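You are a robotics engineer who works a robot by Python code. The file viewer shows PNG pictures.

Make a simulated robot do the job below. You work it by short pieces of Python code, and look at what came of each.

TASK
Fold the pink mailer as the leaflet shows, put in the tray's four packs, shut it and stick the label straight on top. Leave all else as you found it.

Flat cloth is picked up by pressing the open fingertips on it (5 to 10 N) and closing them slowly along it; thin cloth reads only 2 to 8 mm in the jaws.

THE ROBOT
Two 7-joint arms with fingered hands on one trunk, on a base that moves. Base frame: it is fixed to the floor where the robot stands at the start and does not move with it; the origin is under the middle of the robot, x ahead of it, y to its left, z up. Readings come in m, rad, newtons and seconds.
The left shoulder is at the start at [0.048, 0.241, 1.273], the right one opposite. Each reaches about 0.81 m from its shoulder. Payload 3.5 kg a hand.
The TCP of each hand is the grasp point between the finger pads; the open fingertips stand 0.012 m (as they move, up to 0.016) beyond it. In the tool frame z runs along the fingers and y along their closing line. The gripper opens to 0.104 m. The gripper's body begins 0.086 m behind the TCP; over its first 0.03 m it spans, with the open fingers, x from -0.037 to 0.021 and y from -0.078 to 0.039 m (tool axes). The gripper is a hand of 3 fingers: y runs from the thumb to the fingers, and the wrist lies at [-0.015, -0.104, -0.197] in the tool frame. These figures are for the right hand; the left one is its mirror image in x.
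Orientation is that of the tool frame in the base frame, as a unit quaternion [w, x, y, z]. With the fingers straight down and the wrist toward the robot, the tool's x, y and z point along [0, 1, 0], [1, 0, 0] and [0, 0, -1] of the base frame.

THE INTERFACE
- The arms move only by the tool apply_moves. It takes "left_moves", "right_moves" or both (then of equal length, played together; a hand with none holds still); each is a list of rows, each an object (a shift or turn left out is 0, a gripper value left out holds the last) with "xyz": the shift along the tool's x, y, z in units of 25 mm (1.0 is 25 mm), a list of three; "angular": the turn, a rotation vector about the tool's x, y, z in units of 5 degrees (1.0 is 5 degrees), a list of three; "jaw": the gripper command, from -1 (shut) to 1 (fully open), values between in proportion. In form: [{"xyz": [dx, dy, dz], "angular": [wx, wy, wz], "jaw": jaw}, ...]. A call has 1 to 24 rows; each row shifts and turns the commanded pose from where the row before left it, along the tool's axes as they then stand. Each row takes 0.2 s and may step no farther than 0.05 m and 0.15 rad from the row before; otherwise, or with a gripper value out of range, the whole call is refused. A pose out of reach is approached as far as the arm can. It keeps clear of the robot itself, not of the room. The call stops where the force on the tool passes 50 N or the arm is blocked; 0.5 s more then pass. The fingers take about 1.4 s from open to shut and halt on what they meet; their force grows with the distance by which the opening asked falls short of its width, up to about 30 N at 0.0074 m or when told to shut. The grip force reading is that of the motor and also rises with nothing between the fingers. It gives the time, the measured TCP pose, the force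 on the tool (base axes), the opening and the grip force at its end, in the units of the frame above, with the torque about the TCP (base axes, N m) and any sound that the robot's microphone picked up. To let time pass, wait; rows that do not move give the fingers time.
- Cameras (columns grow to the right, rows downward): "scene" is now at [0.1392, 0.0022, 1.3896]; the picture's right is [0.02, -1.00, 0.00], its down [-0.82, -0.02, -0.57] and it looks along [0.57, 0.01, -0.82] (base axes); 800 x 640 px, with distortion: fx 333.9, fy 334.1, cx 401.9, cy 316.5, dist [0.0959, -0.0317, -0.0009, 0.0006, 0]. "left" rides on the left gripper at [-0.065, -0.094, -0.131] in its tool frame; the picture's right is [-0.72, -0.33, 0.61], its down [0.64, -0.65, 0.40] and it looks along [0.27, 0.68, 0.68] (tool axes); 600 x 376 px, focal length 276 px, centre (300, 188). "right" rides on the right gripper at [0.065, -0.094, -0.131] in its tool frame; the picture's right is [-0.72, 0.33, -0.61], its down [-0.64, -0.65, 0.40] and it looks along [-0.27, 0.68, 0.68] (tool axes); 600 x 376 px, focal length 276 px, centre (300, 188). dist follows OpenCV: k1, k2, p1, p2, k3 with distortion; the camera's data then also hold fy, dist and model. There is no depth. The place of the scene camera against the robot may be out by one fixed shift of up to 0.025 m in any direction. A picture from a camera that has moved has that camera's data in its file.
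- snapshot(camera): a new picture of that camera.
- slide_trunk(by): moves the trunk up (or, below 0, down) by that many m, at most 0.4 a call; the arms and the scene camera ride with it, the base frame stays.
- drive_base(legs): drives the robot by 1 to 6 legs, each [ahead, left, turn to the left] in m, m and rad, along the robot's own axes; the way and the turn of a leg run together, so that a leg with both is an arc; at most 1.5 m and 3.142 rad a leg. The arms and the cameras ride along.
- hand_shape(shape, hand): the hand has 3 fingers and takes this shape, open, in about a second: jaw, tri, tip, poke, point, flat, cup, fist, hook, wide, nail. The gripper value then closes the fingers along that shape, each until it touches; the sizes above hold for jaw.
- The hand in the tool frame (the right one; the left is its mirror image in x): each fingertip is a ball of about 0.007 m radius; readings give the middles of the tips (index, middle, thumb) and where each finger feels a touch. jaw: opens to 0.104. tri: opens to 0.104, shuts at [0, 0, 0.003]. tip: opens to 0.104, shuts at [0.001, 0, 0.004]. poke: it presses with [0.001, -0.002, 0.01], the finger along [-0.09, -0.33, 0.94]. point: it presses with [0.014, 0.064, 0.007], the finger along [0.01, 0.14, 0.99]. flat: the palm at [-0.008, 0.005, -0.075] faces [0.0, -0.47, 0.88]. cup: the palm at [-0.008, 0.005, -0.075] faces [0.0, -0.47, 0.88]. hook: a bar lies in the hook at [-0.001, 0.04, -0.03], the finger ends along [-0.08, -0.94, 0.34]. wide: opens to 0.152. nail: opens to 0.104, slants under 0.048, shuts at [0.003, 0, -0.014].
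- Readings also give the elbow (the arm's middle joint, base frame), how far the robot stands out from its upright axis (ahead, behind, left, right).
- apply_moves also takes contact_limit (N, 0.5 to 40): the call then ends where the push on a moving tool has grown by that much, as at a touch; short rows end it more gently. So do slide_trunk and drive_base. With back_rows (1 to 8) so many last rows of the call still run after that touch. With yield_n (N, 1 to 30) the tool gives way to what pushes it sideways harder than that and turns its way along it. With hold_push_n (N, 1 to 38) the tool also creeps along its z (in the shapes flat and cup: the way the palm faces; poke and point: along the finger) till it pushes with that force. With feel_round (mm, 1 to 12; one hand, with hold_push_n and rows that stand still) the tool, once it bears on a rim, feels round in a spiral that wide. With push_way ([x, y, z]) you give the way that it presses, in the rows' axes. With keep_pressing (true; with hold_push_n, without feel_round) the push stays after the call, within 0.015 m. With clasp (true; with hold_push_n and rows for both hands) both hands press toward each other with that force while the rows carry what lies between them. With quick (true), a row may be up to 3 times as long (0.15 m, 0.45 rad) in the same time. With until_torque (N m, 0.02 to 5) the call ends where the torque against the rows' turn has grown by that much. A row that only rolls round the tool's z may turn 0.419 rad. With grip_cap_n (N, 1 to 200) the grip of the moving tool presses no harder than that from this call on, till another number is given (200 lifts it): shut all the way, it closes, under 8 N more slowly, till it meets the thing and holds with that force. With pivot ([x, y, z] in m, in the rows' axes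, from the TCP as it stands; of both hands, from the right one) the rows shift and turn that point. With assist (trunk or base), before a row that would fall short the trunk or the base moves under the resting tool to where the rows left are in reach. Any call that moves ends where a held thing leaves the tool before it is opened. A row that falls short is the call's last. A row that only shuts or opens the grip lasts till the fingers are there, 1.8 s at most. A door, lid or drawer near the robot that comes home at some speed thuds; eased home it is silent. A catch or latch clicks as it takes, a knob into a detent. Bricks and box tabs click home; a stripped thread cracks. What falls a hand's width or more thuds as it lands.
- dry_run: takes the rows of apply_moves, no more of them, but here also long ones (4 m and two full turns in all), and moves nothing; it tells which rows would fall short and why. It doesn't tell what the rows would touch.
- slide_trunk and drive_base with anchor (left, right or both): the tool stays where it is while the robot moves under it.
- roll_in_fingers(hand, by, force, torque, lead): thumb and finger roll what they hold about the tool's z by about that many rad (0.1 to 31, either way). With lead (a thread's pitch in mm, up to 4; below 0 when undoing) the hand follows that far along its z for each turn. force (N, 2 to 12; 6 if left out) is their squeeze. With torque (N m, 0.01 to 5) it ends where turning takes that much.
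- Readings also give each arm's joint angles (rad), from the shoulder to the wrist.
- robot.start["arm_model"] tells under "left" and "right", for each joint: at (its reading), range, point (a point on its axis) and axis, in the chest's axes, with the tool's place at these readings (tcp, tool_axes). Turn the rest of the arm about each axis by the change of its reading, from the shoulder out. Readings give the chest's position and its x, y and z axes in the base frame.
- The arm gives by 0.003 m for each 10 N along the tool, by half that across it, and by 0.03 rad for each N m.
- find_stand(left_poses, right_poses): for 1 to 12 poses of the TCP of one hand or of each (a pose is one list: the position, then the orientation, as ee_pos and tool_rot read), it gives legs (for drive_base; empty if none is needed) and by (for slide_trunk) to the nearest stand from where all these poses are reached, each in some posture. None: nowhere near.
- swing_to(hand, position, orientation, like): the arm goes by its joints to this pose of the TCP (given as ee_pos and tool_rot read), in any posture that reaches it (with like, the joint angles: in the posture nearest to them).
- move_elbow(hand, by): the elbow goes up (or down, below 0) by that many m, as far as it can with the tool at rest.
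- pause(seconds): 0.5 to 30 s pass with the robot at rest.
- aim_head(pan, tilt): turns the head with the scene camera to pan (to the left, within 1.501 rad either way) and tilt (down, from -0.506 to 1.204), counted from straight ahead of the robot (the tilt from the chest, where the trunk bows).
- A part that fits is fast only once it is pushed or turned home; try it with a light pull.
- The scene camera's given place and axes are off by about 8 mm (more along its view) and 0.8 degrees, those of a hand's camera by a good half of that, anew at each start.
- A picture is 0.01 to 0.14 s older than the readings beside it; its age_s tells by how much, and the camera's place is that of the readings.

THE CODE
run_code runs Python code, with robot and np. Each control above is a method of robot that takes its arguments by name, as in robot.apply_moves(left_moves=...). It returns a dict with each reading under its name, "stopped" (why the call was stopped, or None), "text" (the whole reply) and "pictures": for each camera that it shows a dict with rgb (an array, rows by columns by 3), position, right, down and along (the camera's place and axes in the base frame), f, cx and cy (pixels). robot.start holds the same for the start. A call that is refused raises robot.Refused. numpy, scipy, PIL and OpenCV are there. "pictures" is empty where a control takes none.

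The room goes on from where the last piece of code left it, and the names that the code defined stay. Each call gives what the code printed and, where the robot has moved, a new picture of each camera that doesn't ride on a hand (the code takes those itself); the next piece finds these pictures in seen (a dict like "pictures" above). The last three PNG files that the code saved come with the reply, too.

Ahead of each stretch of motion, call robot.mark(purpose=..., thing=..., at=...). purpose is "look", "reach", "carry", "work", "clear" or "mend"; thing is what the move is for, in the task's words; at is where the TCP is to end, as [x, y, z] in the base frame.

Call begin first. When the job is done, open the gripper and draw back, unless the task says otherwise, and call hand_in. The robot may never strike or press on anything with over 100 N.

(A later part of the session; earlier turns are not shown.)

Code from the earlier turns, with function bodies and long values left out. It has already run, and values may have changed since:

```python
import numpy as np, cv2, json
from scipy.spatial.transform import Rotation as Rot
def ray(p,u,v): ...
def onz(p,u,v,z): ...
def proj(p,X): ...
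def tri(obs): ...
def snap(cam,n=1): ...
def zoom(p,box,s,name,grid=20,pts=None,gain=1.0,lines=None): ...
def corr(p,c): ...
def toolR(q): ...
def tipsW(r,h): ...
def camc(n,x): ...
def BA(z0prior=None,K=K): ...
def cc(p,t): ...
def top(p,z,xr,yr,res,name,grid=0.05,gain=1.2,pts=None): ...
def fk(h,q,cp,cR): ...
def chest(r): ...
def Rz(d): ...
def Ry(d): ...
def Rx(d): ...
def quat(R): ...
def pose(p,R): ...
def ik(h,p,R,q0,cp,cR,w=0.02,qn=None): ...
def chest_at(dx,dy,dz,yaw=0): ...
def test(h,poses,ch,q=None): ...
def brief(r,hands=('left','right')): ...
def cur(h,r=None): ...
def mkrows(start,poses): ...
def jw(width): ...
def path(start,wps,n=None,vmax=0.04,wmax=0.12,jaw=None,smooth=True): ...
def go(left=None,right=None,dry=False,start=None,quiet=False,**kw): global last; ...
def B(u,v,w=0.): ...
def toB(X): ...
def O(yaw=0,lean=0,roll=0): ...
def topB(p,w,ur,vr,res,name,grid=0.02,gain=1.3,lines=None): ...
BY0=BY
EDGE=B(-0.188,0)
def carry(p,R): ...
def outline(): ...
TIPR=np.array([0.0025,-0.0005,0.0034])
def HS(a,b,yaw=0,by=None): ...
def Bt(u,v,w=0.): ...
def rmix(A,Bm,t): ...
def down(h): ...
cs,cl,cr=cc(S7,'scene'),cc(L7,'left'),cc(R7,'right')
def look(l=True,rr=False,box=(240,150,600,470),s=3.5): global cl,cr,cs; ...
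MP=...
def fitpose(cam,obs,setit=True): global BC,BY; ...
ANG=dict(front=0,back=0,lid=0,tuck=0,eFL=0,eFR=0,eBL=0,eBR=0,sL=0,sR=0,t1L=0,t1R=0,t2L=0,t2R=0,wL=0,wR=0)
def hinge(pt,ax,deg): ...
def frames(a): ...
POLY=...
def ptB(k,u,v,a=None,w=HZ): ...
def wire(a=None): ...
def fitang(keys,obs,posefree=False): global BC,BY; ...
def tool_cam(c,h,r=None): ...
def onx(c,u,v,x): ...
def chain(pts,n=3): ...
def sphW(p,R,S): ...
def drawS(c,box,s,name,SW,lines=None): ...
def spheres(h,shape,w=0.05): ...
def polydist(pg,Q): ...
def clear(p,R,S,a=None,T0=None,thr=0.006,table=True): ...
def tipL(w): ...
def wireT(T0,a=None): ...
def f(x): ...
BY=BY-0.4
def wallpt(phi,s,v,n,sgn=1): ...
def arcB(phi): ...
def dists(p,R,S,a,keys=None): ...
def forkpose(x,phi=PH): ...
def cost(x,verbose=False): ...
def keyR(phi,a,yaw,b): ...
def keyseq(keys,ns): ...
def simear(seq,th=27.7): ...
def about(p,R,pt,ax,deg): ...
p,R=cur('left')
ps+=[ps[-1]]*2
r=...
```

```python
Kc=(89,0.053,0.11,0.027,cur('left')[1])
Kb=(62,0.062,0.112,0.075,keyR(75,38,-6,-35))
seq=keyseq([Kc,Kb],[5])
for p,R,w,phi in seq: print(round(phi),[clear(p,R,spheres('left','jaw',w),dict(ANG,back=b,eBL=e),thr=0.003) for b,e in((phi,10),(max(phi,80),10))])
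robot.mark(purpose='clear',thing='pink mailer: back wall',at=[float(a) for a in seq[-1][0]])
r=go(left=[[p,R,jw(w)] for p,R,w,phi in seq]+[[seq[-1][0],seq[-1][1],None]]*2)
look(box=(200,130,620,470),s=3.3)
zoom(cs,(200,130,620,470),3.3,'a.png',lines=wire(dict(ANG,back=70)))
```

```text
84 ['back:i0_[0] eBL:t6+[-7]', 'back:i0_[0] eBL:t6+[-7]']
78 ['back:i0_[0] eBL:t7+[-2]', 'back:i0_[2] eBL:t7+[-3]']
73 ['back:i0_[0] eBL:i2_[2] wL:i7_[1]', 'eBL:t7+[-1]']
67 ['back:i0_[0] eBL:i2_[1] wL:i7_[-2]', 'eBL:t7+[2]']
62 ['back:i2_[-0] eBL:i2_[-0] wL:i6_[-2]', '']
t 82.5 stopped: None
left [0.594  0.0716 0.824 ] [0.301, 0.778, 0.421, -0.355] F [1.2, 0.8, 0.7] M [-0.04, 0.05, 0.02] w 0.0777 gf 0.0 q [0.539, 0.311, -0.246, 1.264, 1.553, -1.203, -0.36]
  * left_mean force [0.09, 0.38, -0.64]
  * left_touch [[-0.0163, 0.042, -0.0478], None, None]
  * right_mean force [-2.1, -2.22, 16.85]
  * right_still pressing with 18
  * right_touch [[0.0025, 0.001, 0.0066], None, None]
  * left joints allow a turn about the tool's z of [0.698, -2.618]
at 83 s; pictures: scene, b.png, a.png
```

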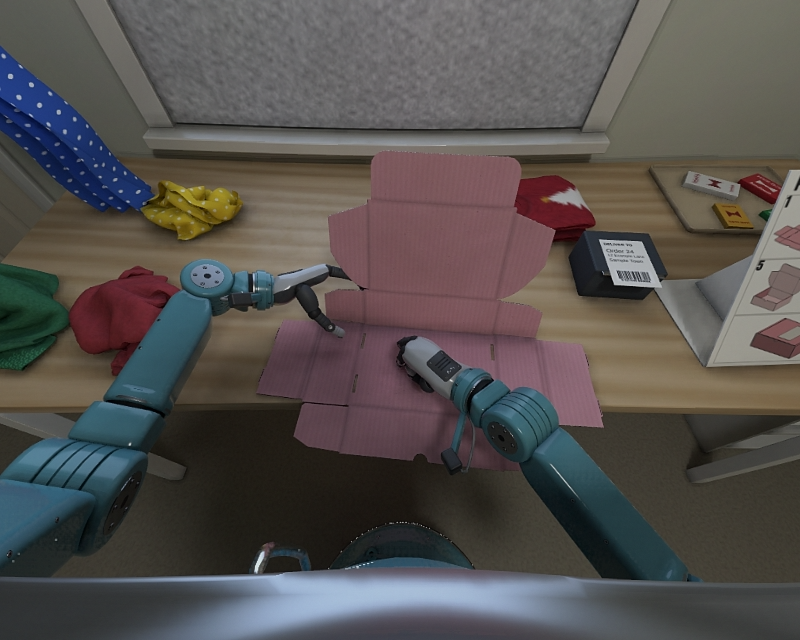

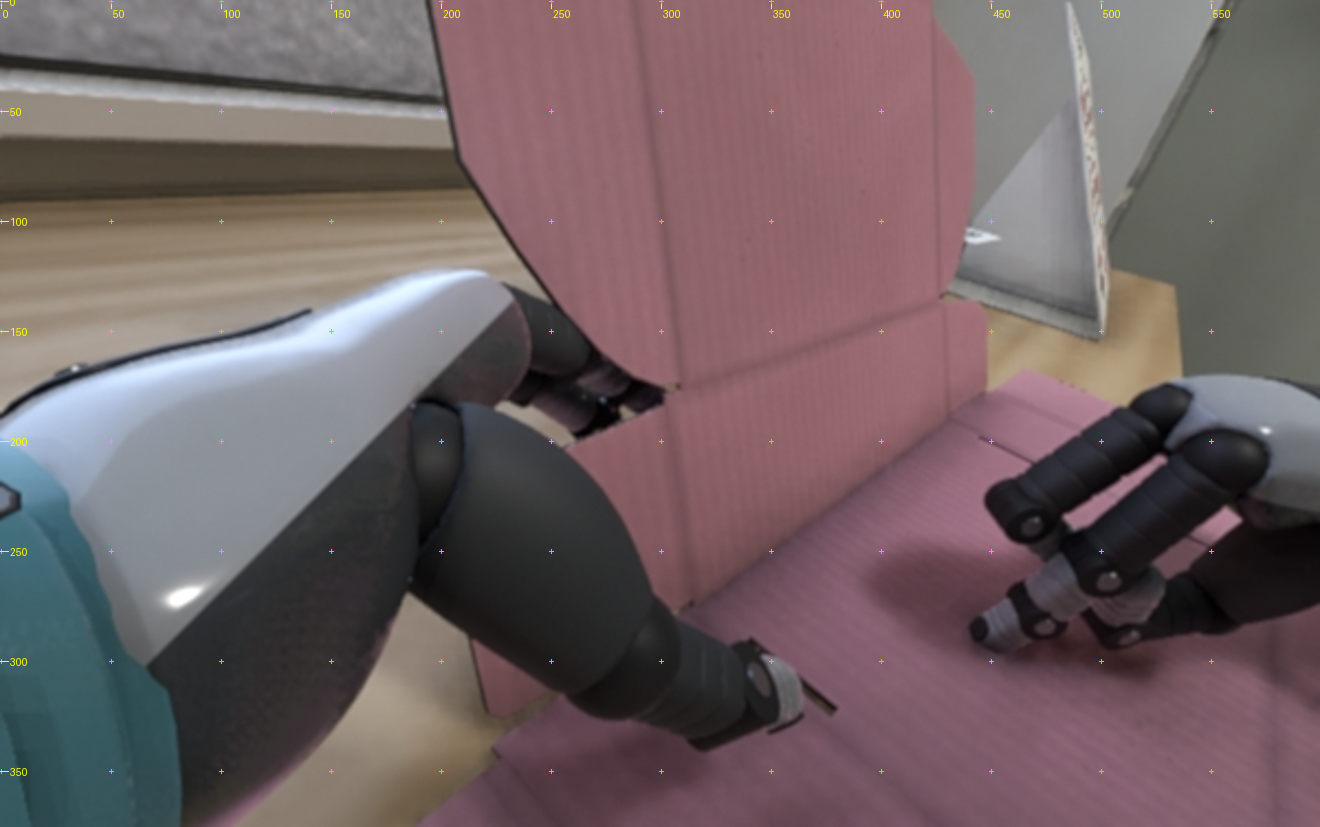

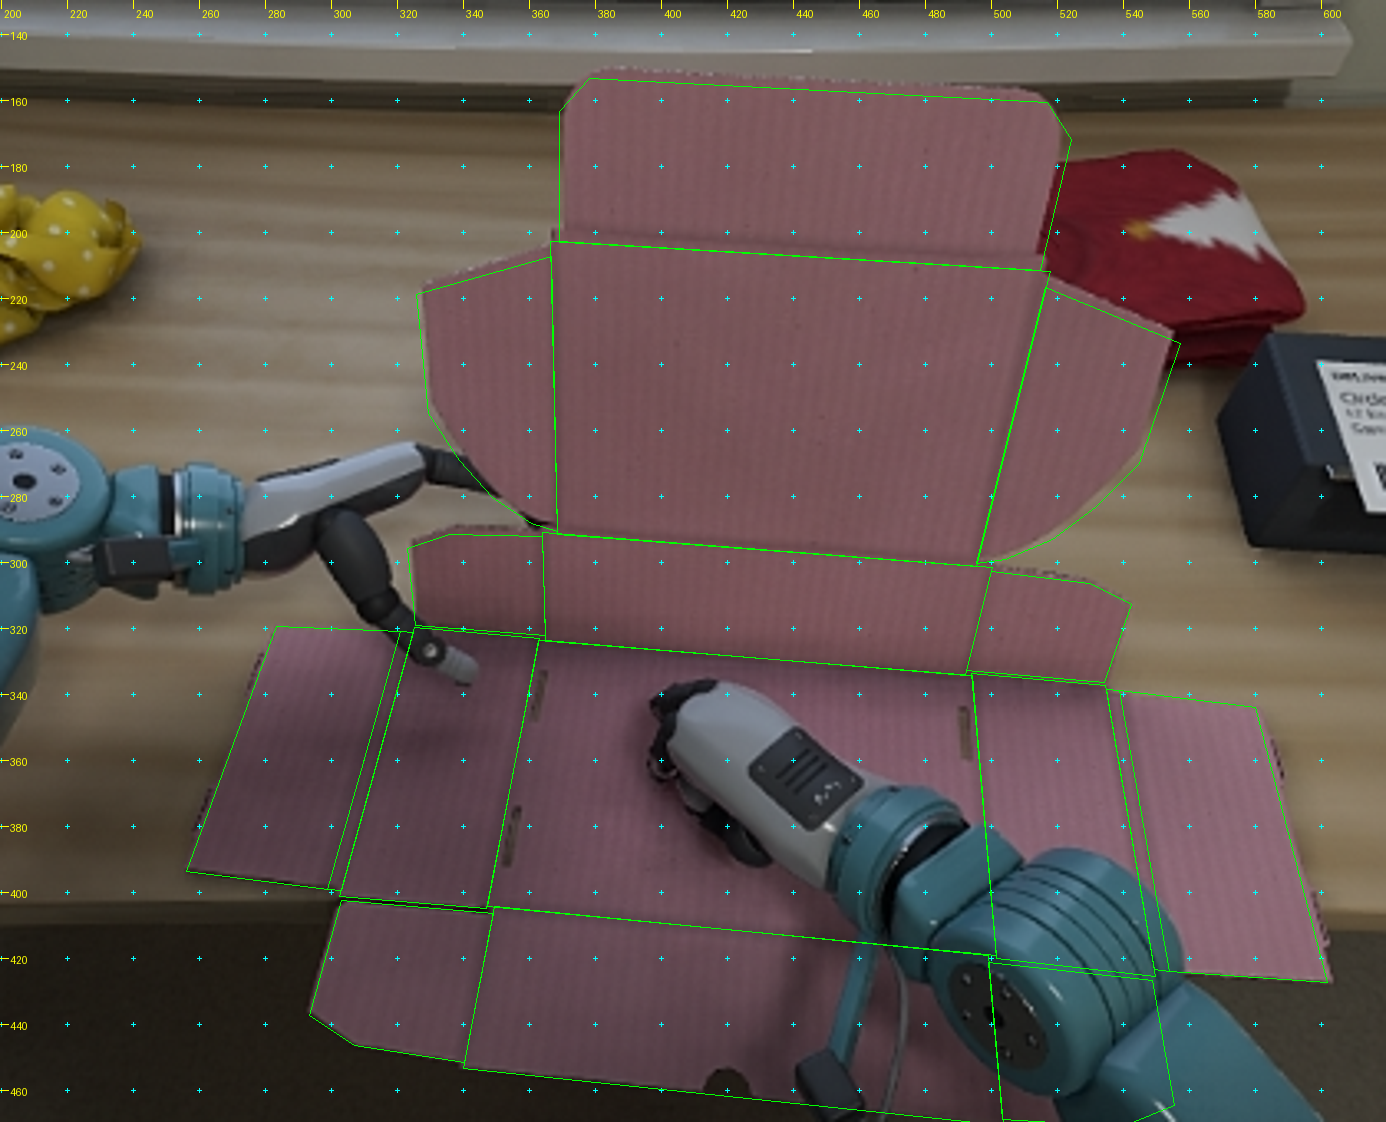

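```python
keys2=[Kb,(92,0.06,0.11,0.034,keyR(92,42,-6,-56)),(125,0.06,0.11,0.034,keyR(125,42,-6,-56))]
seq=keyseq(keys2,[5,6])
for p,R,w,phi in seq[3::2]: print(round(phi),clear(p,R,spheres('left','jaw',w),dict(ANG,back=phi,eBL=0),thr=0.006))
robot.mark(purpose='work',thing='pink mailer: back wall',at=[float(a) for a in seq[-1][0]])
r=go(left=[[p,R,jw(w)] for p,R,w,phi in seq])
def Mback(r,phi=None):
    p,R=cur('left',r); Fv=np.array(r['left_mean force']); M=np.array(r['left_moment'])
    return (np.cross(p-B(0.0787,0,0.002),Fv)+M)@Rz(BY)[:,1]
for s_ in(1,2,3,4,5,5):
    r=robot.pause(seconds=s_); last=r; print(r['time'],r['left_mean force'],r['left_moment'],r['left_touch'],r['right_mean force'],'M %.3f'%Mback(r))
look(box=(200,200,620,500),s=3.3)
zoom(cs,(200,200,620,500),3.3,'a.png',lines=wire(dict(ANG,back=125)))
```

```text
86 back:i0_[0] lid:i1_[4] eBL:i1_[4] wL:i2_[4]
98 back:i0_[0] lid:i1_[4] eBL:t7+[4] wL:i2_[4]
108 back:i0_[0] lid:i1_[4] eBL:t7+[4] wL:i2_[4]
120 back:i0_[0] lid:i1_[4] eBL:t7+[4] wL:i2_[4]
t 85.4 stopped: None
left [0.5679 0.0654 0.819 ] [0.436, 0.889, 0.097, 0.099] F [2.7, 0.8, 1.0] M [-0.04, 0.06, 0.0] w 0.0338 gf 0.0 q [0.365, 0.22, -0.082, 1.306, 1.815, -1.321, -1.717]
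  * left_touch [[-0.011, 0.022, 0.0052], None, None]
  * right_still pressing with 18
  * right_touch [[0.002, 0.0014, 0.0069], None, None]
  * left joints allow a turn about the tool's z of [1.92, -1.571]
86.4 [2.97, 1.19, 0.97] [-0.04, 0.06, 0.08] [[-0.0105, 0.021, 0.0042], None, None] [-2.3, -2.27, 16.88] M 0.191
88.4 [2.17, 0.46, 0.91] [-0.01, 0.05, 0.05] [[-0.0096, 0.0218, 0.0048], None, None] [-2.33, -2.22, 16.76] M 0.159
91.4 [2.02, 0.17, 0.94] [-0.04, 0.07, 0.05] [[-0.0099, 0.0207, 0.0052], None, None] [-2.09, -2.21, 16.86] M 0.173
95.4 [1.8, 0.2, 0.96] [-0.04, 0.03, 0.05] [[-0.0115, 0.0212, 0.0053], None, None] [-2.17, -2.07, 16.76] M 0.125
100.4 [1.81, 0.14, 1.03] [-0.01, -0.01, 0.05] [[-0.0117, 0.0212, 0.0056], None, None] [-2.09, -2.15, 16.69] M 0.089
105.4 [1.81, -0.09, 0.95] [-0.01, 0.01, 0.03] [[-0.0106, 0.0211, 0.0034], None, None] [-2.03, -2.01, 16.73] M 0.107
at 105 s; pictures: scene, b.png, a.png
```

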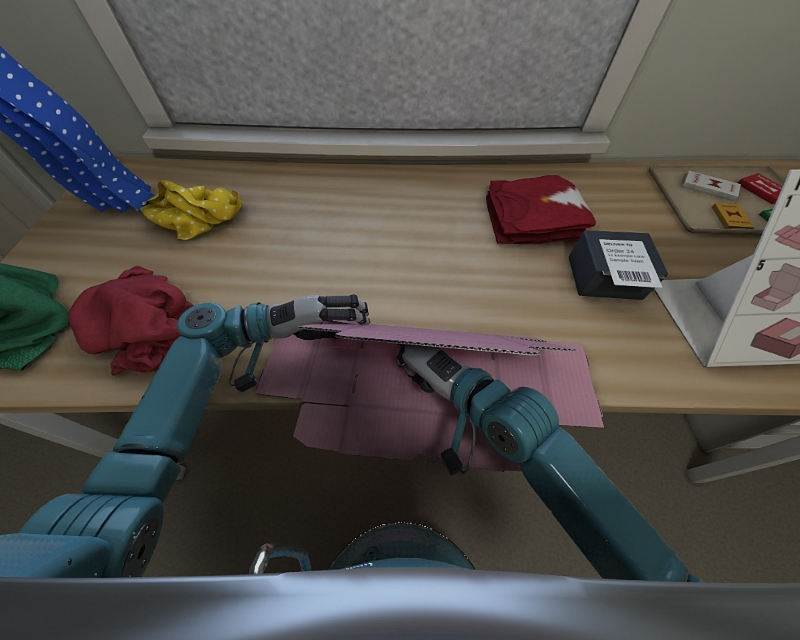

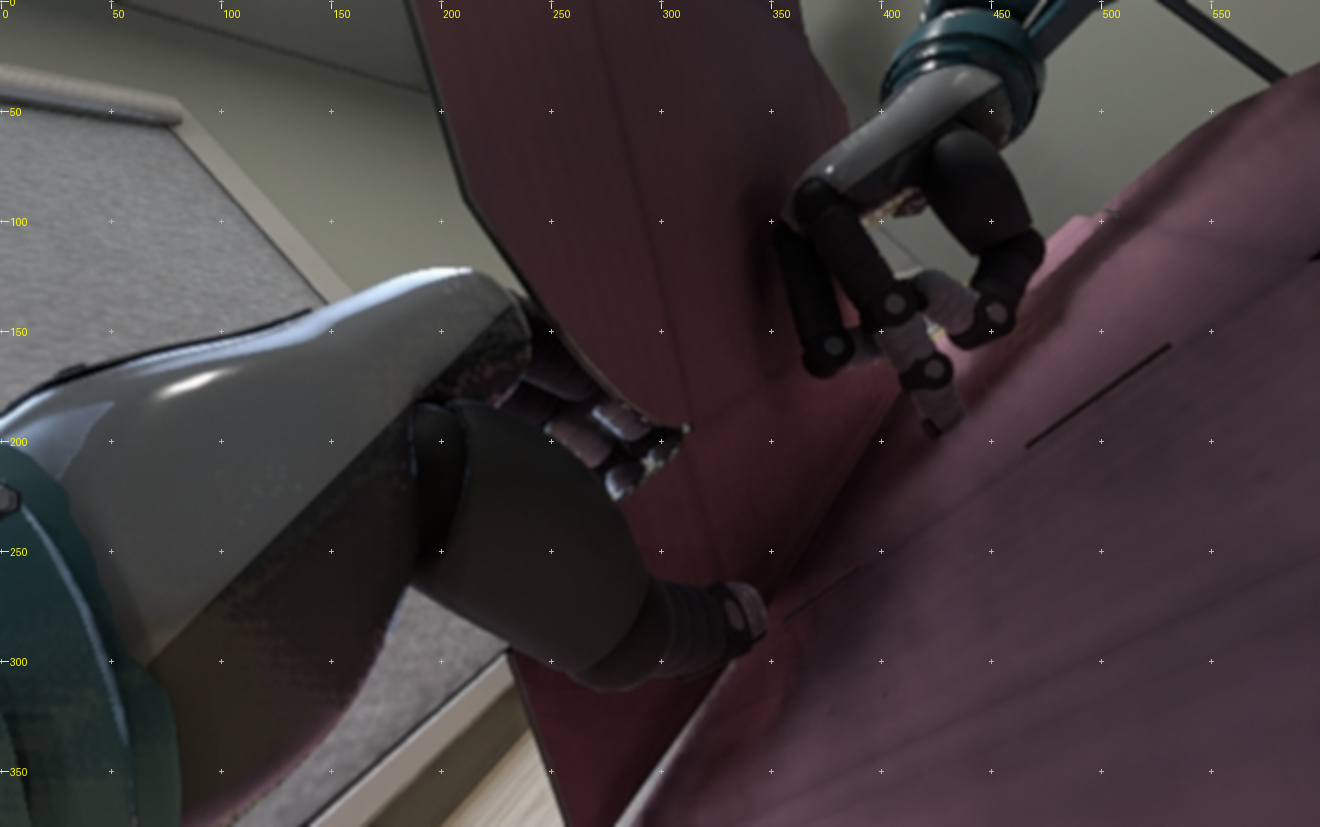

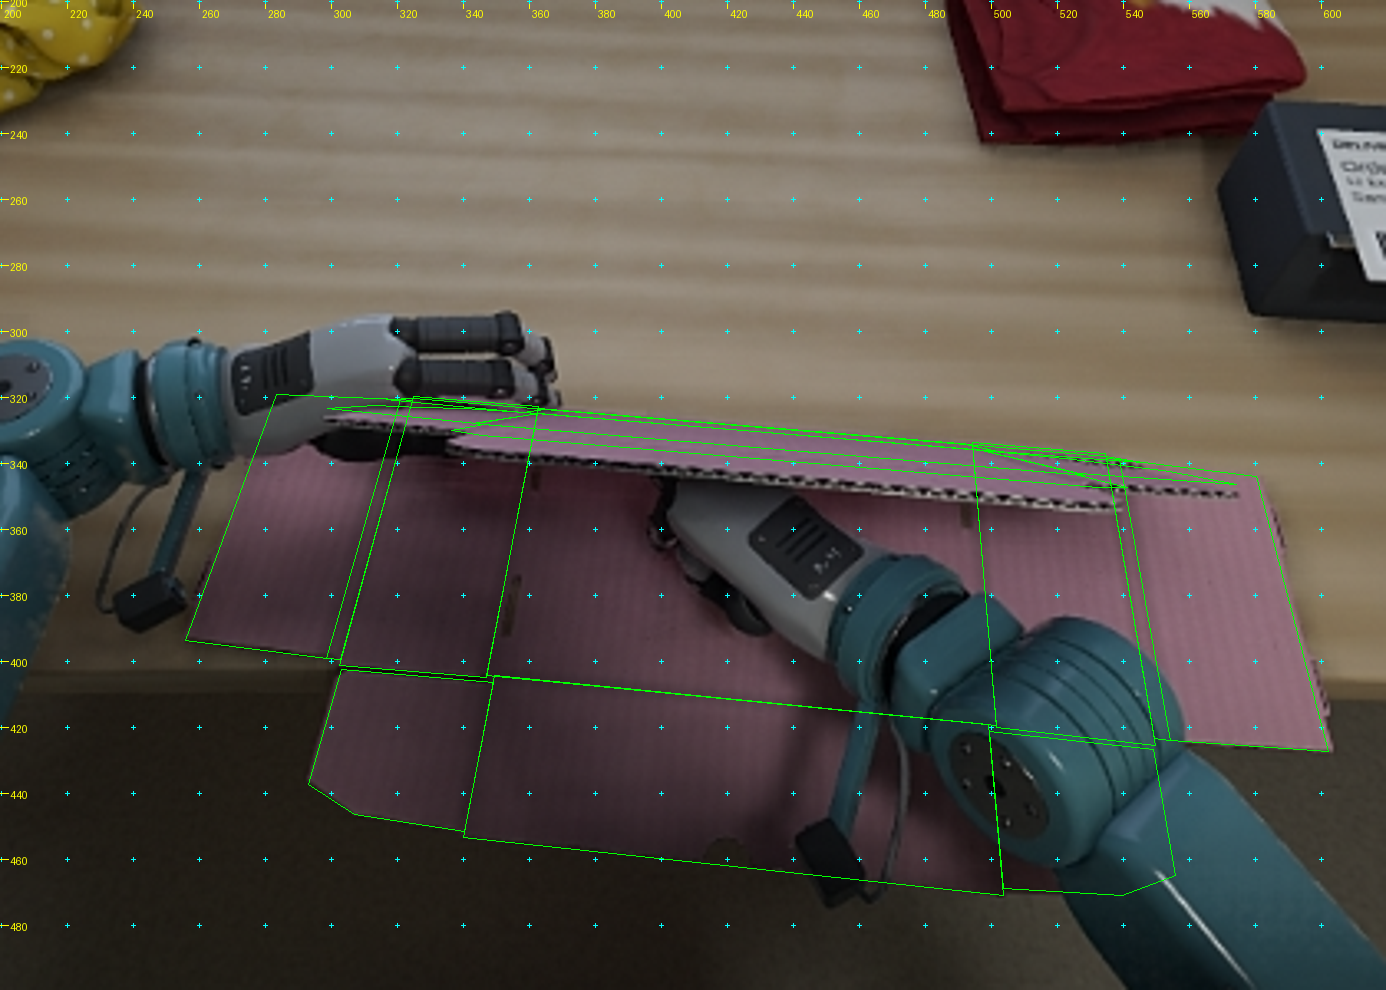

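```python
tipR=tipsW(last,'right')[0]; SR=spheres('right','poke')
def maxphi(tip,R):
    p=tip-R@TIPR
    for phi in range(120,170):
        D,N,W=dists(p,R,SR,dict(ANG,back=phi,lid=0),['back','lid','wL','wR','tuck','eBR'])
        if min(d.min() for d in D.values())<0: break
    D,N,W=dists(p,R,SR,ANG,['floor','front','sR','eFR'])
    low=min(d[3:].min() for d in D.values())
    return phi-1,round(low*1000),np.round(W[-3,:3],2).tolist(),np.round(W[-2,:3],2).tolist()
print(maxphi(tipR,cur('right')[1]))
for du in(0,-0.025,-0.05):
  for yaw,lean,roll in((48,42,0),(48,48,0),(35,45,0),(60,42,20),(60,42,-20),(75,40,-30),(48,45,-20)):
    print(du,(yaw,lean,roll),maxphi(tipR+Rz(BY)@[du,0,0],O(yaw,lean,roll)))
```

```text
(126, 11, [0.39, -0.16, 0.9], [0.35, -0.08, 0.85])
0 (48, 42, 0) (130, 5, [0.38, -0.18, 0.87], [0.35, -0.09, 0.82])
0 (48, 48, 0) (134, 1, [0.37, -0.18, 0.84], [0.34, -0.09, 0.81])
0 (35, 45, 0) (135, 3, [0.34, -0.14, 0.85], [0.33, -0.05, 0.81])
0 (60, 42, 20) (119, 4, [0.48, -0.23, 0.85], [0.4, -0.16, 0.83])
0 (60, 42, -20) (136, 3, [0.36, -0.16, 0.86], [0.34, -0.08, 0.8])
0 (75, 40, -30) (139, -11, [0.37, -0.17, 0.86], [0.35, -0.1, 0.79])
0 (48, 45, -20) (138, 1, [0.33, -0.13, 0.85], [0.33, -0.04, 0.79])
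-0.025 (48, 42, 0) (138, 5, [0.35, -0.17, 0.87], [0.32, -0.09, 0.82])
-0.025 (48, 48, 0) (140, 1, [0.35, -0.18, 0.84], [0.32, -0.09, 0.81])
-0.025 (35, 45, 0) (141, 3, [0.32, -0.14, 0.85], [0.31, -0.05, 0.81])
-0.025 (60, 42, 20) (127, 4, [0.45, -0.23, 0.85], [0.38, -0.16, 0.83])
-0.025 (60, 42, -20) (142, 3, [0.33, -0.16, 0.86], [0.31, -0.08, 0.8])
-0.025 (75, 40, -30) (144, 2, [0.35, -0.17, 0.86], [0.32, -0.1, 0.79])
-0.025 (48, 45, -20) (144, 1, [0.3, -0.12, 0.85], [0.3, -0.04, 0.79])
-0.05 (48, 42, 0) (143, 5, [0.33, -0.17, 0.87], [0.3, -0.09, 0.82])
-0.05 (48, 48, 0) (146, 1, [0.32, -0.18, 0.84], [0.29, -0.09, 0.81])
-0.05 (35, 45, 0) (146, 3, [0.29, -0.14, 0.85], [0.28, -0.05, 0.81])
-0.05 (60, 42, 20) (136, 4, [0.43, -0.22, 0.85], [0.35, -0.16, 0.83])
-0.05 (60, 42, -20) (147, 3, [0.31, -0.16, 0.86], [0.29, -0.08, 0.8])
-0.05 (75, 40, -30) (148, 2, [0.32, -0.17, 0.86], [0.3, -0.1, 0.79])
-0.05 (48, 45, -20) (149, 1, [0.28, -0.12, 0.85], [0.28, -0.04, 0.79])
at 105 s; pictures: none, as the robot has not moved
```

```python
p,R=cur('left'); tl_=np.array(last['left_fingertips'][0]); print(toB(p+R@tl_))
def Lat(phi,s,Rr=R,v=0.108): return [wallpt(phi,s,v,-0.0083)-Rr@tl_,Rr,None]
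SL=spheres('left','jaw',0.034)
for phi,s in((126,0.07),(126,0.087),(134,0.087),(142,0.087),(146,0.087),(115,0.087),(100,0.087)):
    w=Lat(phi,s); print(phi,s,clear(w[0],w[1],SL,dict(ANG,back=phi,lid=1),thr=0.008))
Rr2=O(58,38); q,Q=cur('right'); st_r=(q+[0,0,-0.0055],Q)
pr=path(st_r,[(q+[-0.003,-0.002,0.004],Q),(B(-0.05,-0.01,0.016)-rmix(Q,Rr2,0.7)@TIPR,rmix(Q,Rr2,0.7)),(B(-0.10,-0.075,0.02)-Rr2@TIPR,Rr2)],n=7)
phis=[126,126.5,128,131,135,139,142]
for w,phi in zip(pr,phis): print(phi,clear(w[0],w[1],SR,dict(ANG,back=phi,lid=1),thr=0.008))
pl=[Lat(f,0.087) for f in phis]
go(left=[Lat(126,0.087)]+pl,right=[[st_r[0],Q]]+pr,dry=True,start={'right':st_r})
```

```text
[0.0487 0.1078 0.0567]
126 0.07 back:i0_[0] lid:i0_[0] eBL:t5+[5] wL:i0_[2]
126 0.087 lid:i0_[0] eBL:t0+[7] wL:i0_[1]
134 0.087 lid:i0_[0] wL:i0_[1]
142 0.087 lid:i0_[0] wL:i0_[1]
146 0.087 lid:i0_[0] wL:i0_[1]
115 0.087 lid:i0_[0] eBL:t0+[1] wL:knuck_[-6]
100 0.087 lid:i2_[-1] eBL:t0_[-7] wL:knuck+[-13]
126 floor:i0+[2] lid:knuck+[4] TABLE:i0[4]
126.5 floor:i0+[4] TABLE:i0[6]
128 floor:i0+[7] TABLE:i0[9]
131 TABLE:i0[11]
135 
139 
142 
every row is in reach
left fingertips at the last pose, as now bent (base frame): [[0.532, 0.049, 0.841], [0.548, 0.054, 0.842], [0.533, 0.081, 0.803]]
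right fingertips at the last pose, as now bent (base frame): [[0.408, -0.128, 0.799], [0.396, -0.165, 0.836], [0.386, -0.152, 0.832]]
at 105 s; pictures: scene
```

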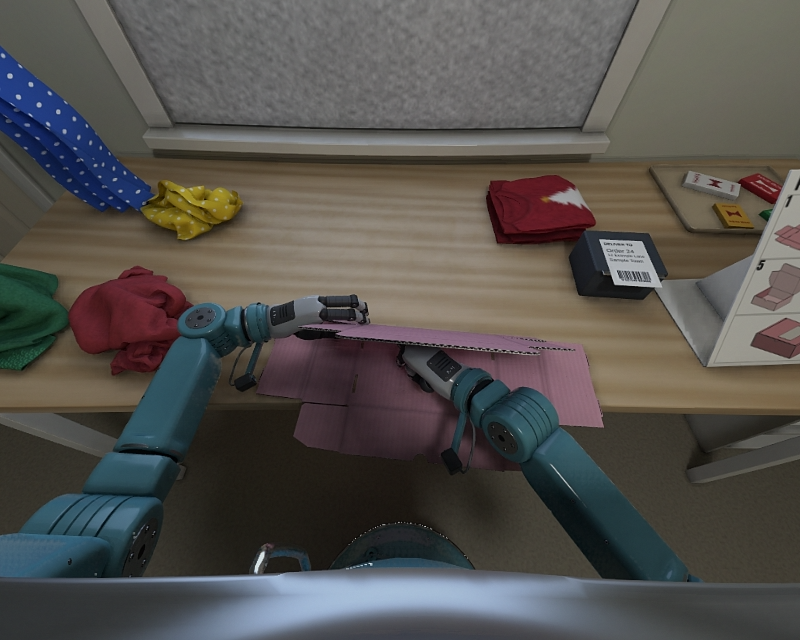

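```python
st_r=(q+[0,0,-0.007],Q)
robot.mark(purpose='work',thing='pink mailer: back wall',at=[float(a) for a in pl[-1][0]])
r=go(left=[Lat(126,0.068,v=0.107),Lat(126,0.08,v=0.106),Lat(126,0.087,v=0.105)],quiet=True)
pr=path(st_r,[(q+[-0.003,-0.002,0.004],Q),(B(-0.05,-0.01,0.016)-rmix(Q,Rr2,0.7)@TIPR,rmix(Q,Rr2,0.7)),(B(-0.10,-0.075,0.02)-Rr2@TIPR,Rr2)],n=7)
pl=[Lat(f,0.087,v=0.105) for f in (126.5,127.5,129.5,132.5,136,139.5,142)]
r=go(left=pl,right=pr,start={'right':st_r})
for s_ in(2,5):
    r=robot.pause(seconds=s_); last=r; print(r['time'],r['left_mean force'],r['left_touch'],r['right_mean force'])
look(box=(200,240,620,520),s=3.3)
zoom(cs,(200,240,620,520),3.3,'a.png',lines=wire(dict(ANG,back=142)))
```

```text
t 108.4 stopped: None
left [0.5314 0.061  0.8259] [0.436, 0.889, 0.096, 0.095] F [0.5, -0.2, 2.0] M [-0.04, 0.0, 0.01] w 0.0342 gf 0.1 q [0.237, 0.236, -0.068, 1.492, 1.808, -1.297, -1.656]
right [ 0.4073 -0.1332  0.8017] [0.093, 0.285, 0.904, 0.303] F [0.6, 1.0, -0.6] M [-0.01, 0.05, -0.01] w 0.0 gf 0.1 q [-0.157, 0.963, -0.679, 2.196, 0.689, -0.005, -0.23]
  * left_touch [[-0.0098, 0.021, 0.0051], None, None]
  * left joints allow a turn about the tool's z of [2.094, -1.396]
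  * right joints allow a turn about the tool's z of [0.873, -3.84]
110.4 [0.72, 0.05, 2.48] [[-0.0094, 0.0198, 0.0052], None, None] [0.1, 0.0, 0.17]
115.4 [0.7, 0.15, 1.81] [[-0.0104, 0.0215, 0.0047], None, None] [-0.06, -0.07, -0.08]
at 115 s; pictures: scene, b.png, a.png
```

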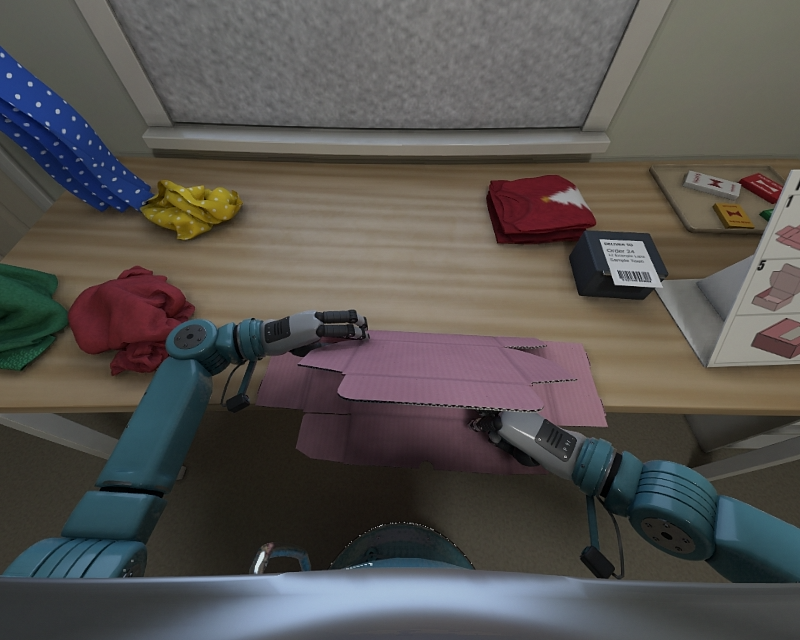

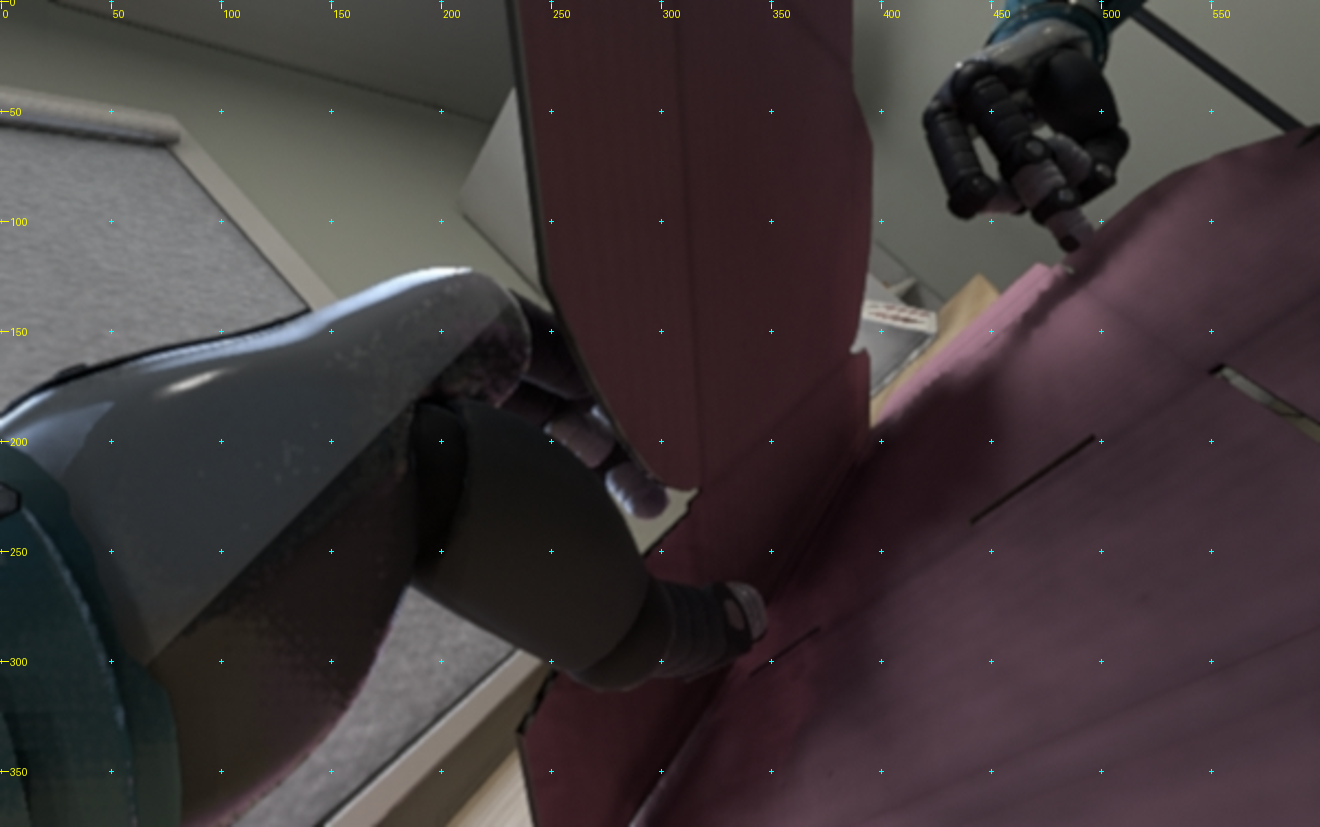

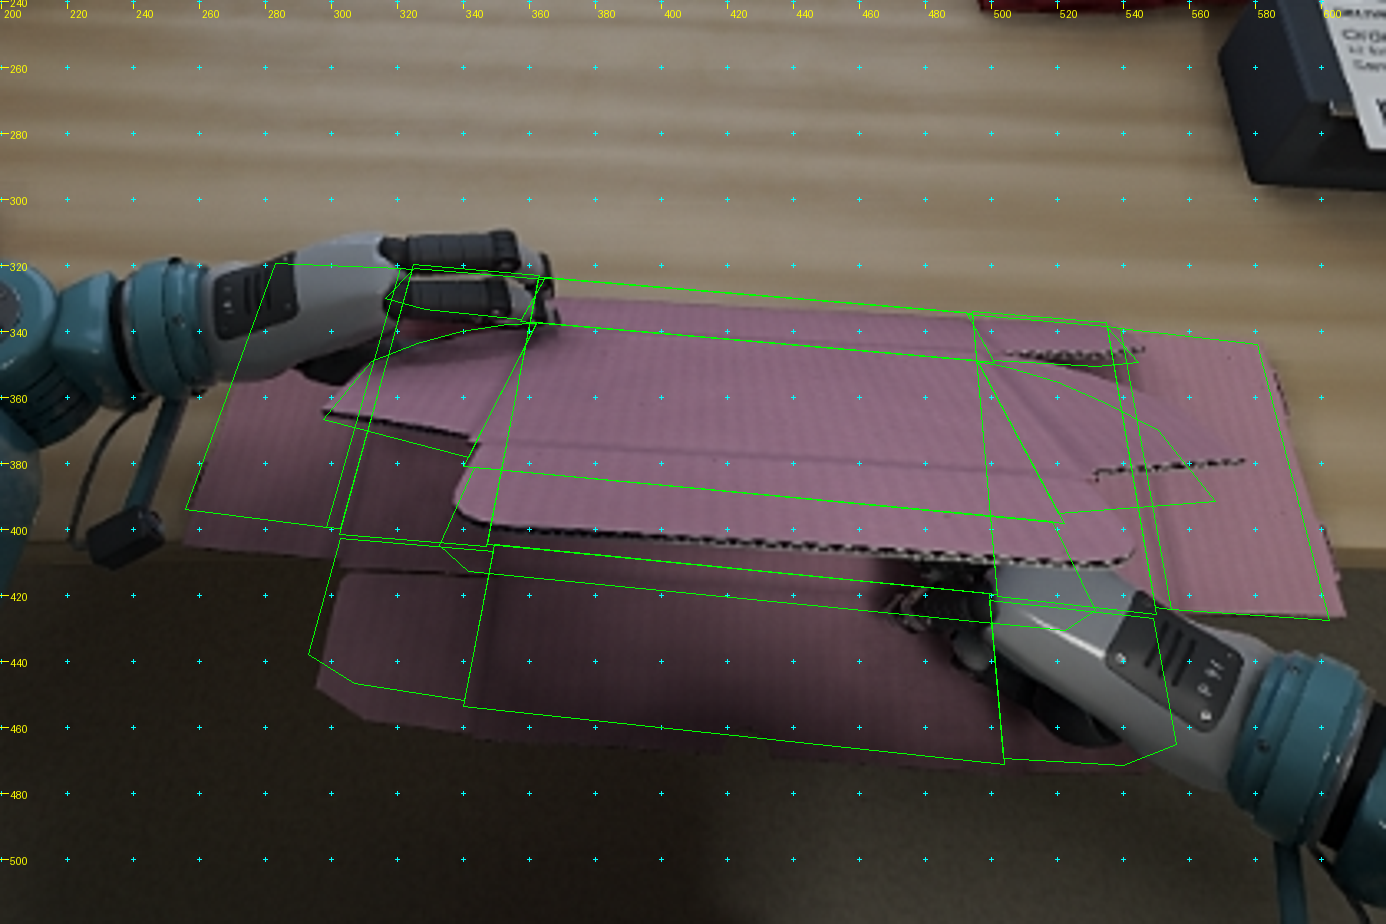

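```python
import inspect
look(True,True,box=(200,130,660,500),s=3)
print(last['text'])
print(MP); print(POLY)
```

```text
time: 115.4
left_ee_pos: [0.5325, 0.0619, 0.8265]
left_tool_rot: [0.435, 0.89, 0.097, 0.095]
left_ft_force: [0.9, 0.4, 1.0]
left_mean force: [0.7, 0.15, 1.81]
left_moment: [-0.04, 0.02, 0.01]
left_gripper_width: 0.0346
left_finger_force: 0.0
left_shape: jaw
left_fingertips: [[-0.0056, 0.0239, 0.0048], [0.0115, 0.0239, 0.0044], [0.0002, -0.0248, 0.0028]]
left_touch: [[-0.0104, 0.0215, 0.0047], -, -]
left_joint angles: [0.237, 0.236, -0.068, 1.491, 1.808, -1.297, -1.658]
left_elbow: [0.2083, 0.2773, 0.8915]
right_ee_pos: [0.4077, -0.1331, 0.8015]
right_tool_rot: [0.093, 0.285, 0.904, 0.303]
right_ft_force: [-0.8, 0.5, -0.1]
right_mean force: [-0.06, -0.07, -0.08]
right_moment: [0.02, 0.01, 0.01]
right_gripper_width: 0.0
right_finger_force: 0.1
right_shape: poke
right_fingertips: [[0.0019, 0.0009, 0.0028], [-0.0094, -0.0047, -0.0468], [0.0062, -0.0023, -0.0404]]
right_joint angles: [-0.157, 0.962, -0.681, 2.194, 0.688, -0.007, -0.23]
right_elbow: [0.1452, -0.5146, 0.9983]
trunk travel left (down, up): [-0.279, 0.475]
robot x, y, heading: [0.0922, -0.0401, 0.038]
stands out: [0.467, 0.24, 0.365, 0.553]
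chest position: [0.1432, -0.0355, 1.1847]
chest axes: [[0.9889, 0.0328, -0.1453], [-0.0331, 0.9995, 0.0], [0.1452, 0.0048, 0.9894]]
head pan, tilt: [0.0, 0.96]
{'slotBL': (0.042, 0.1167), 'slotFL': (-0.042, 0.1167), 'slotBR': (0.042, -0.1167), 'slotFR': (-0.042, -0.1167), 'iwFR': (-0.0742, -0.273), 'iwFL': (-0.0742, 0.273), 'iwBL': (0.0735, 0.273), 'iwBR': (0.0735, -0.273), 'notch': (-0.1415, 0)}
{'floor': [(-0.0787, 0.123), (0.0787, 0.123), (0.0787, -0.123), (-0.0787, -0.123)], 'front': [(-0.0787, 0.1193), (-0.1525, 0.1193), (-0.1525, -0.1193), (-0.0787, -0.1193)], 'back': [(0.0787, 0.1193), (0.1505, 0.1193), (0.1505, -0.1193), (0.0787, -0.1193)], 'lid': [(0.1505, 0.111), (0.304, 0.111), (0.304, -0.111), (0.1505, -0.111)], 'tuck': [(0.304, 0.107), (0.357, 0.106), (0.37, 0.093), (0.37, -0.093), (0.357, -0.106), (0.304, -0.107)], 'eFL': [(-0.082, 0.1193), (-0.082, 0.194), (-0.136, 0.194), (-0.147, 0.17), (-0.15, 0.1193)], 'eBL': [(0.082, 0.1193), (0.082, 0.194), (0.134, 0.194), (0.145, 0.17), (0.148, 0.1193)], 'wL': [(0.152, 0.111), (0.156, 0.125), (0.17, 0.145), (0.19, 0.161), (0.215, 0.175), (0.275, 0.175), (0.297, 0.111)], 'sL': [(-0.08, 0.123), (-0.08, 0.1955), (0.08, 0.1955), (0.08, 0.123)], 't1L': [(-0.077, 0.1955), (-0.077, 0.2025), (0.077, 0.2025), (0.077, 0.1955)], 't2L': [(-0.077, 0.2025), (-0.0737, 0.273), (0.0737, 0.273), (0.077, 0.2025)], 'eFR': [(-0.082, -0.1193), (-0.082, -0.194), (-0.136, -0.194), (-0.147, -0.17), (-0.15, -0.1193)], 'eBR': [(0.082, -0.1193), (0.082, -0.194), (0.134, -0.194), (0.145, -0.17), (0.148, -0.1193)], 'wR': [(0.152, -0.111), (0.156, -0.125), (0.17, -0.145), (0.19, -0.161), (0.215, -0.175), (0.275, -0.175), (0.297, -0.111)], 'sR': [(-0.08, -0.123), (-0.08, -0.1955), (0.08, -0.1955), (0.08, -0.123)], 't1R': [(-0.077, -0.1955), (-0.077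, -0.2025), (0.077, -0.2025), (0.077, -0.1955)], 't2R': [(-0.077, -0.2025), (-0.0737, -0.273), (0.0737, -0.273), (0.077, -0.2025)]}
at 115 s; pictures: a.png, b.png, c.png
```

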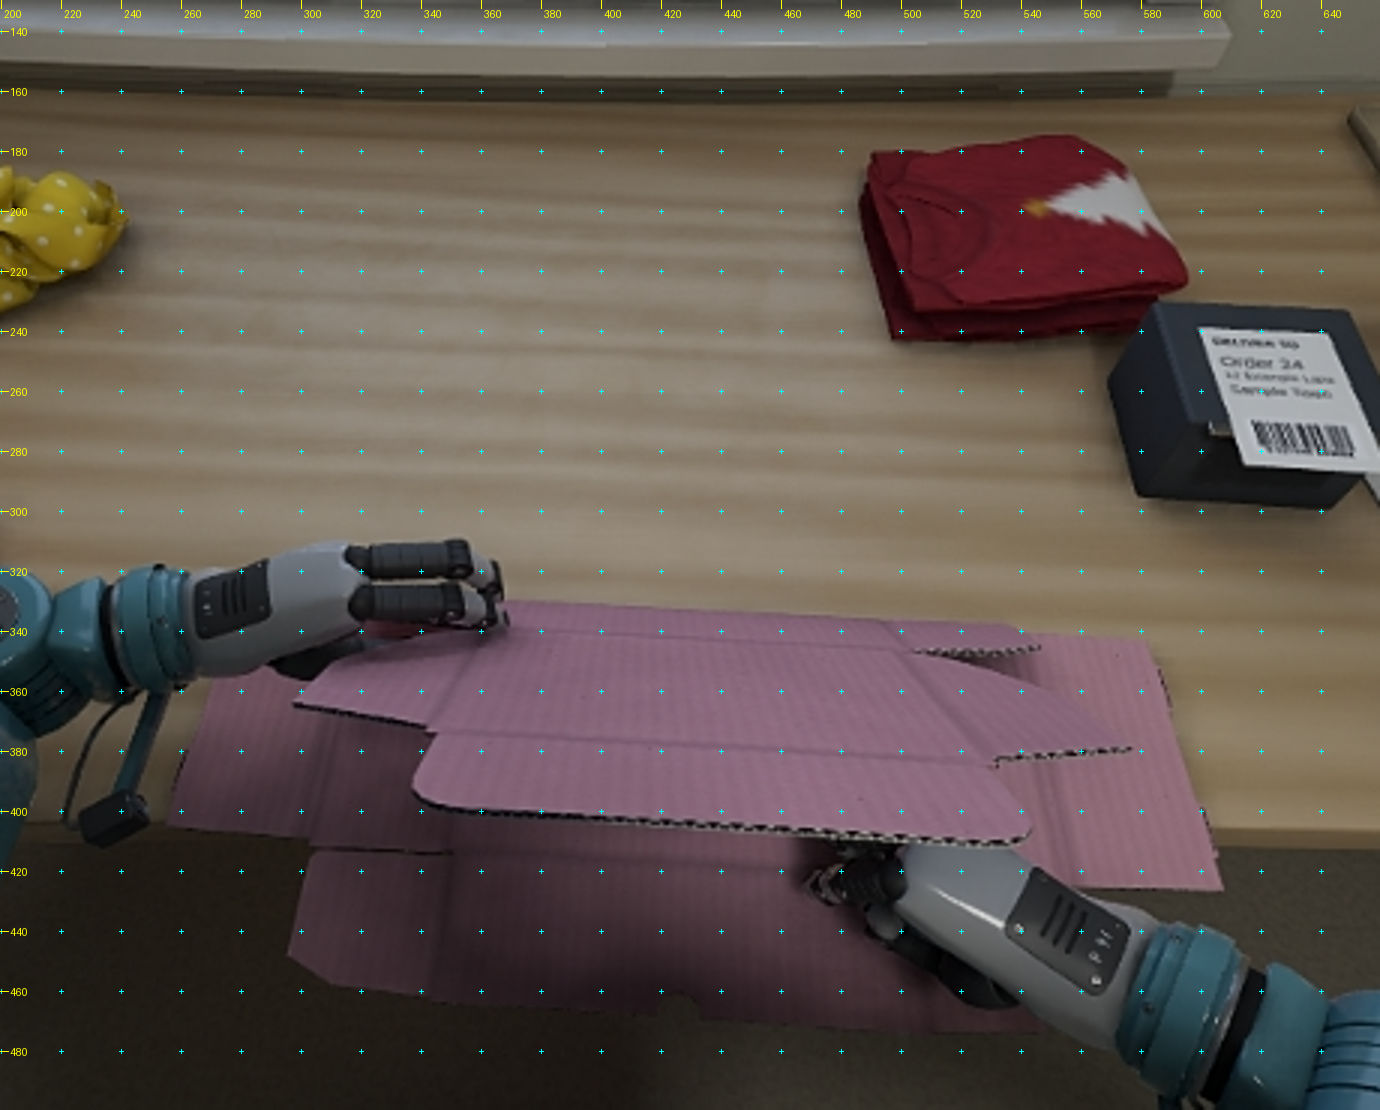

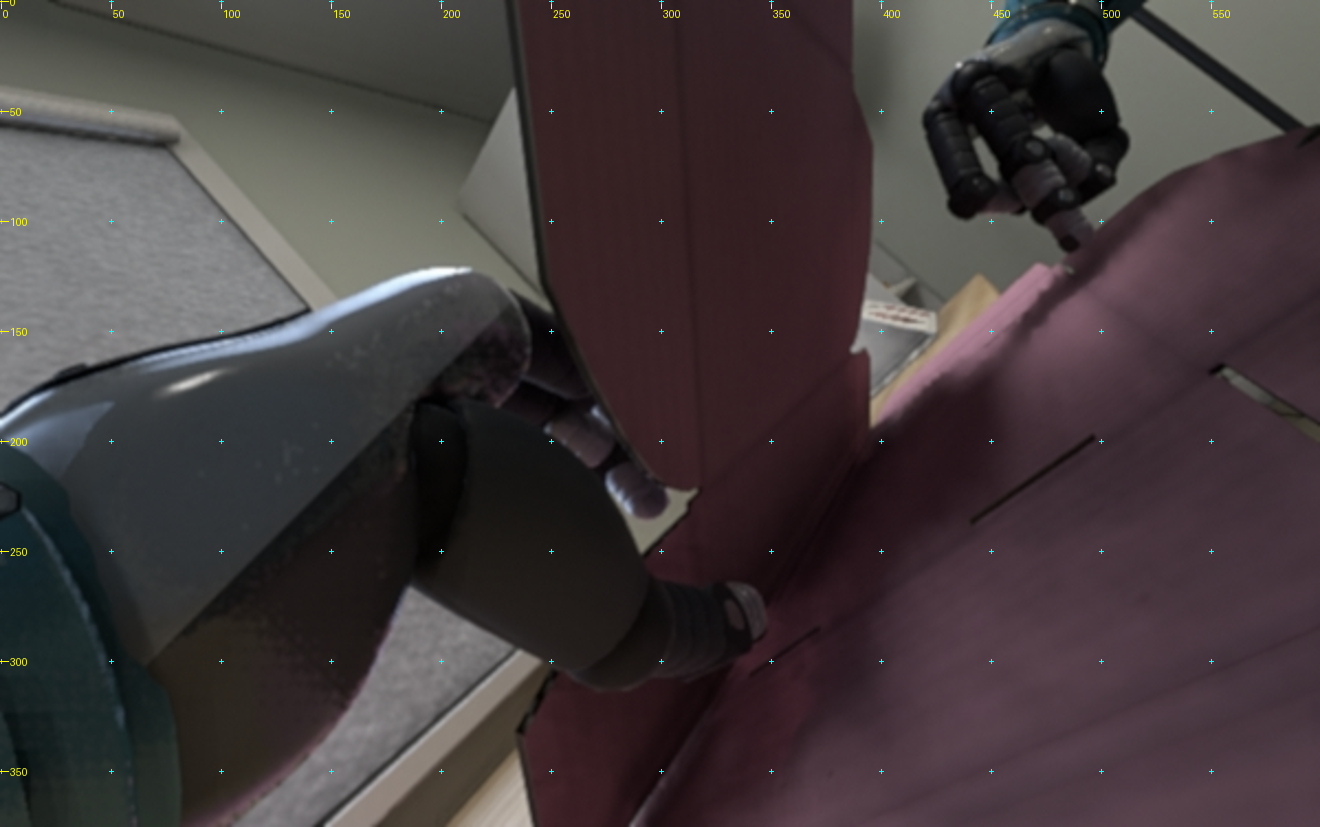

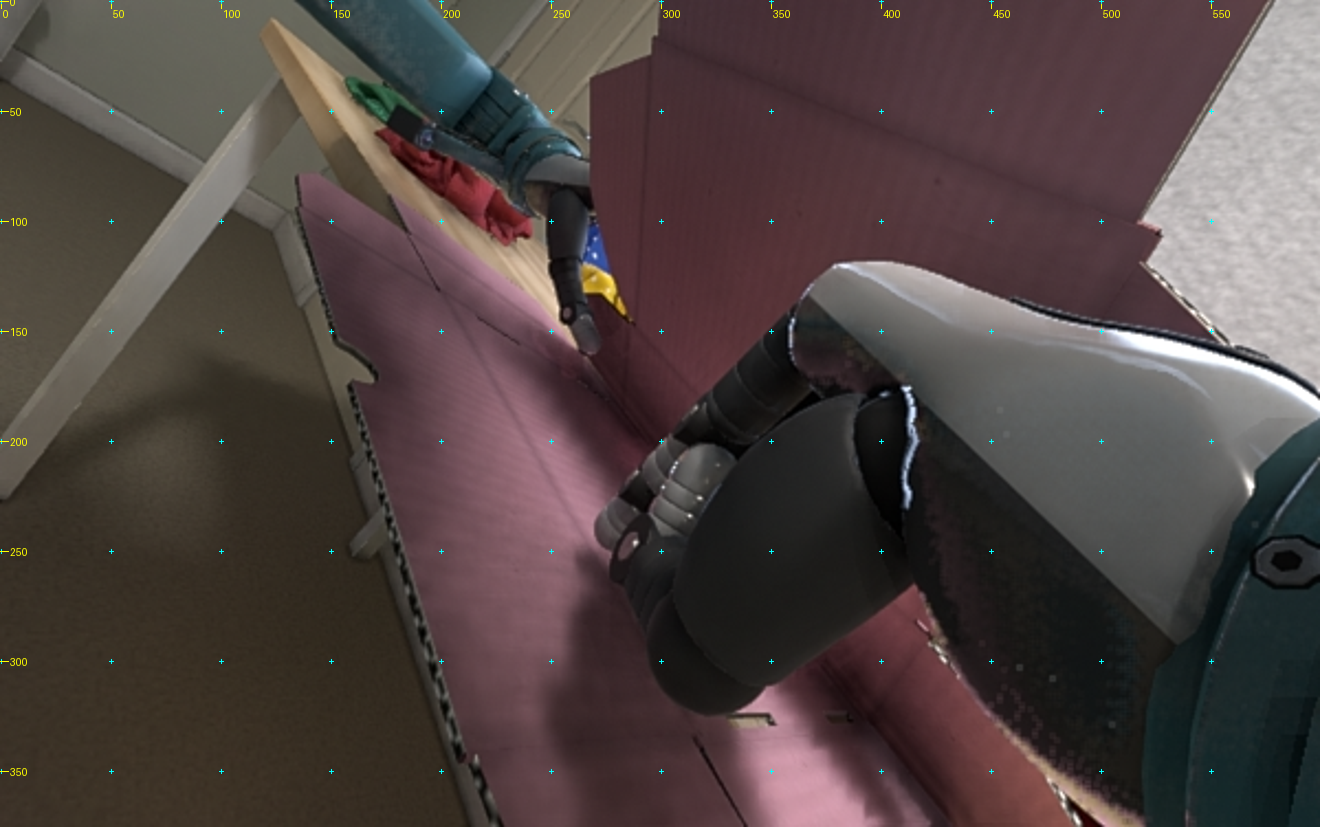

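```python
fitpose(cs,{'iwFL':(255.3,404.3),'iwFR':(607.2,426),'iwBR':(582,343.5),'notch':(425.5,460.5)})
ANG['back']=137
fitang(['back','lid'],[(cs,'lid',0.304,0.111,(342,373.5)),(cs,'lid',0.304,-0.111,(531,383)),(cs,'wL',0.275,0.175,(297.5,364)),(cs,'wR',0.275,-0.175,(576.5,379)),(cs,'eBR',0.134,-0.194,(546,345.5))])
zoom(cs,(200,260,660,500),3,'a.png',lines=wire())
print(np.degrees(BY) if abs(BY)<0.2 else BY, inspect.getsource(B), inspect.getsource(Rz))
print('edge u at v=+.27,0,-.27', [ (toB(EDGE+Rz(BY0)[:,1]*t)) for t in (0.25,0,-0.29)])
print(tipsW(last,'left'), [toB(t) for t in tipsW(last,'left')])
```

```text
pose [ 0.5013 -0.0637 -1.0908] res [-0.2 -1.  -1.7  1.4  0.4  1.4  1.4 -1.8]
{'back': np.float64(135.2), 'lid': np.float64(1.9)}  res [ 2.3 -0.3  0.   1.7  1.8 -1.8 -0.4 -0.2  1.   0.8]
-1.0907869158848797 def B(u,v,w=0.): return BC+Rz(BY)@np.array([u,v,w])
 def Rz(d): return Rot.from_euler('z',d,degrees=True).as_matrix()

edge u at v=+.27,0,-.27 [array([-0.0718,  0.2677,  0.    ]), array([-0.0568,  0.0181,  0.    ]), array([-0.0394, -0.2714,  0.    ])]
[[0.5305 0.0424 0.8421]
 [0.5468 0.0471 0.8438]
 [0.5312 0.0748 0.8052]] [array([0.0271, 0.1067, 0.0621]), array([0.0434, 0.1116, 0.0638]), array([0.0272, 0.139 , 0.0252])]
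at 115 s; pictures: a.png
```

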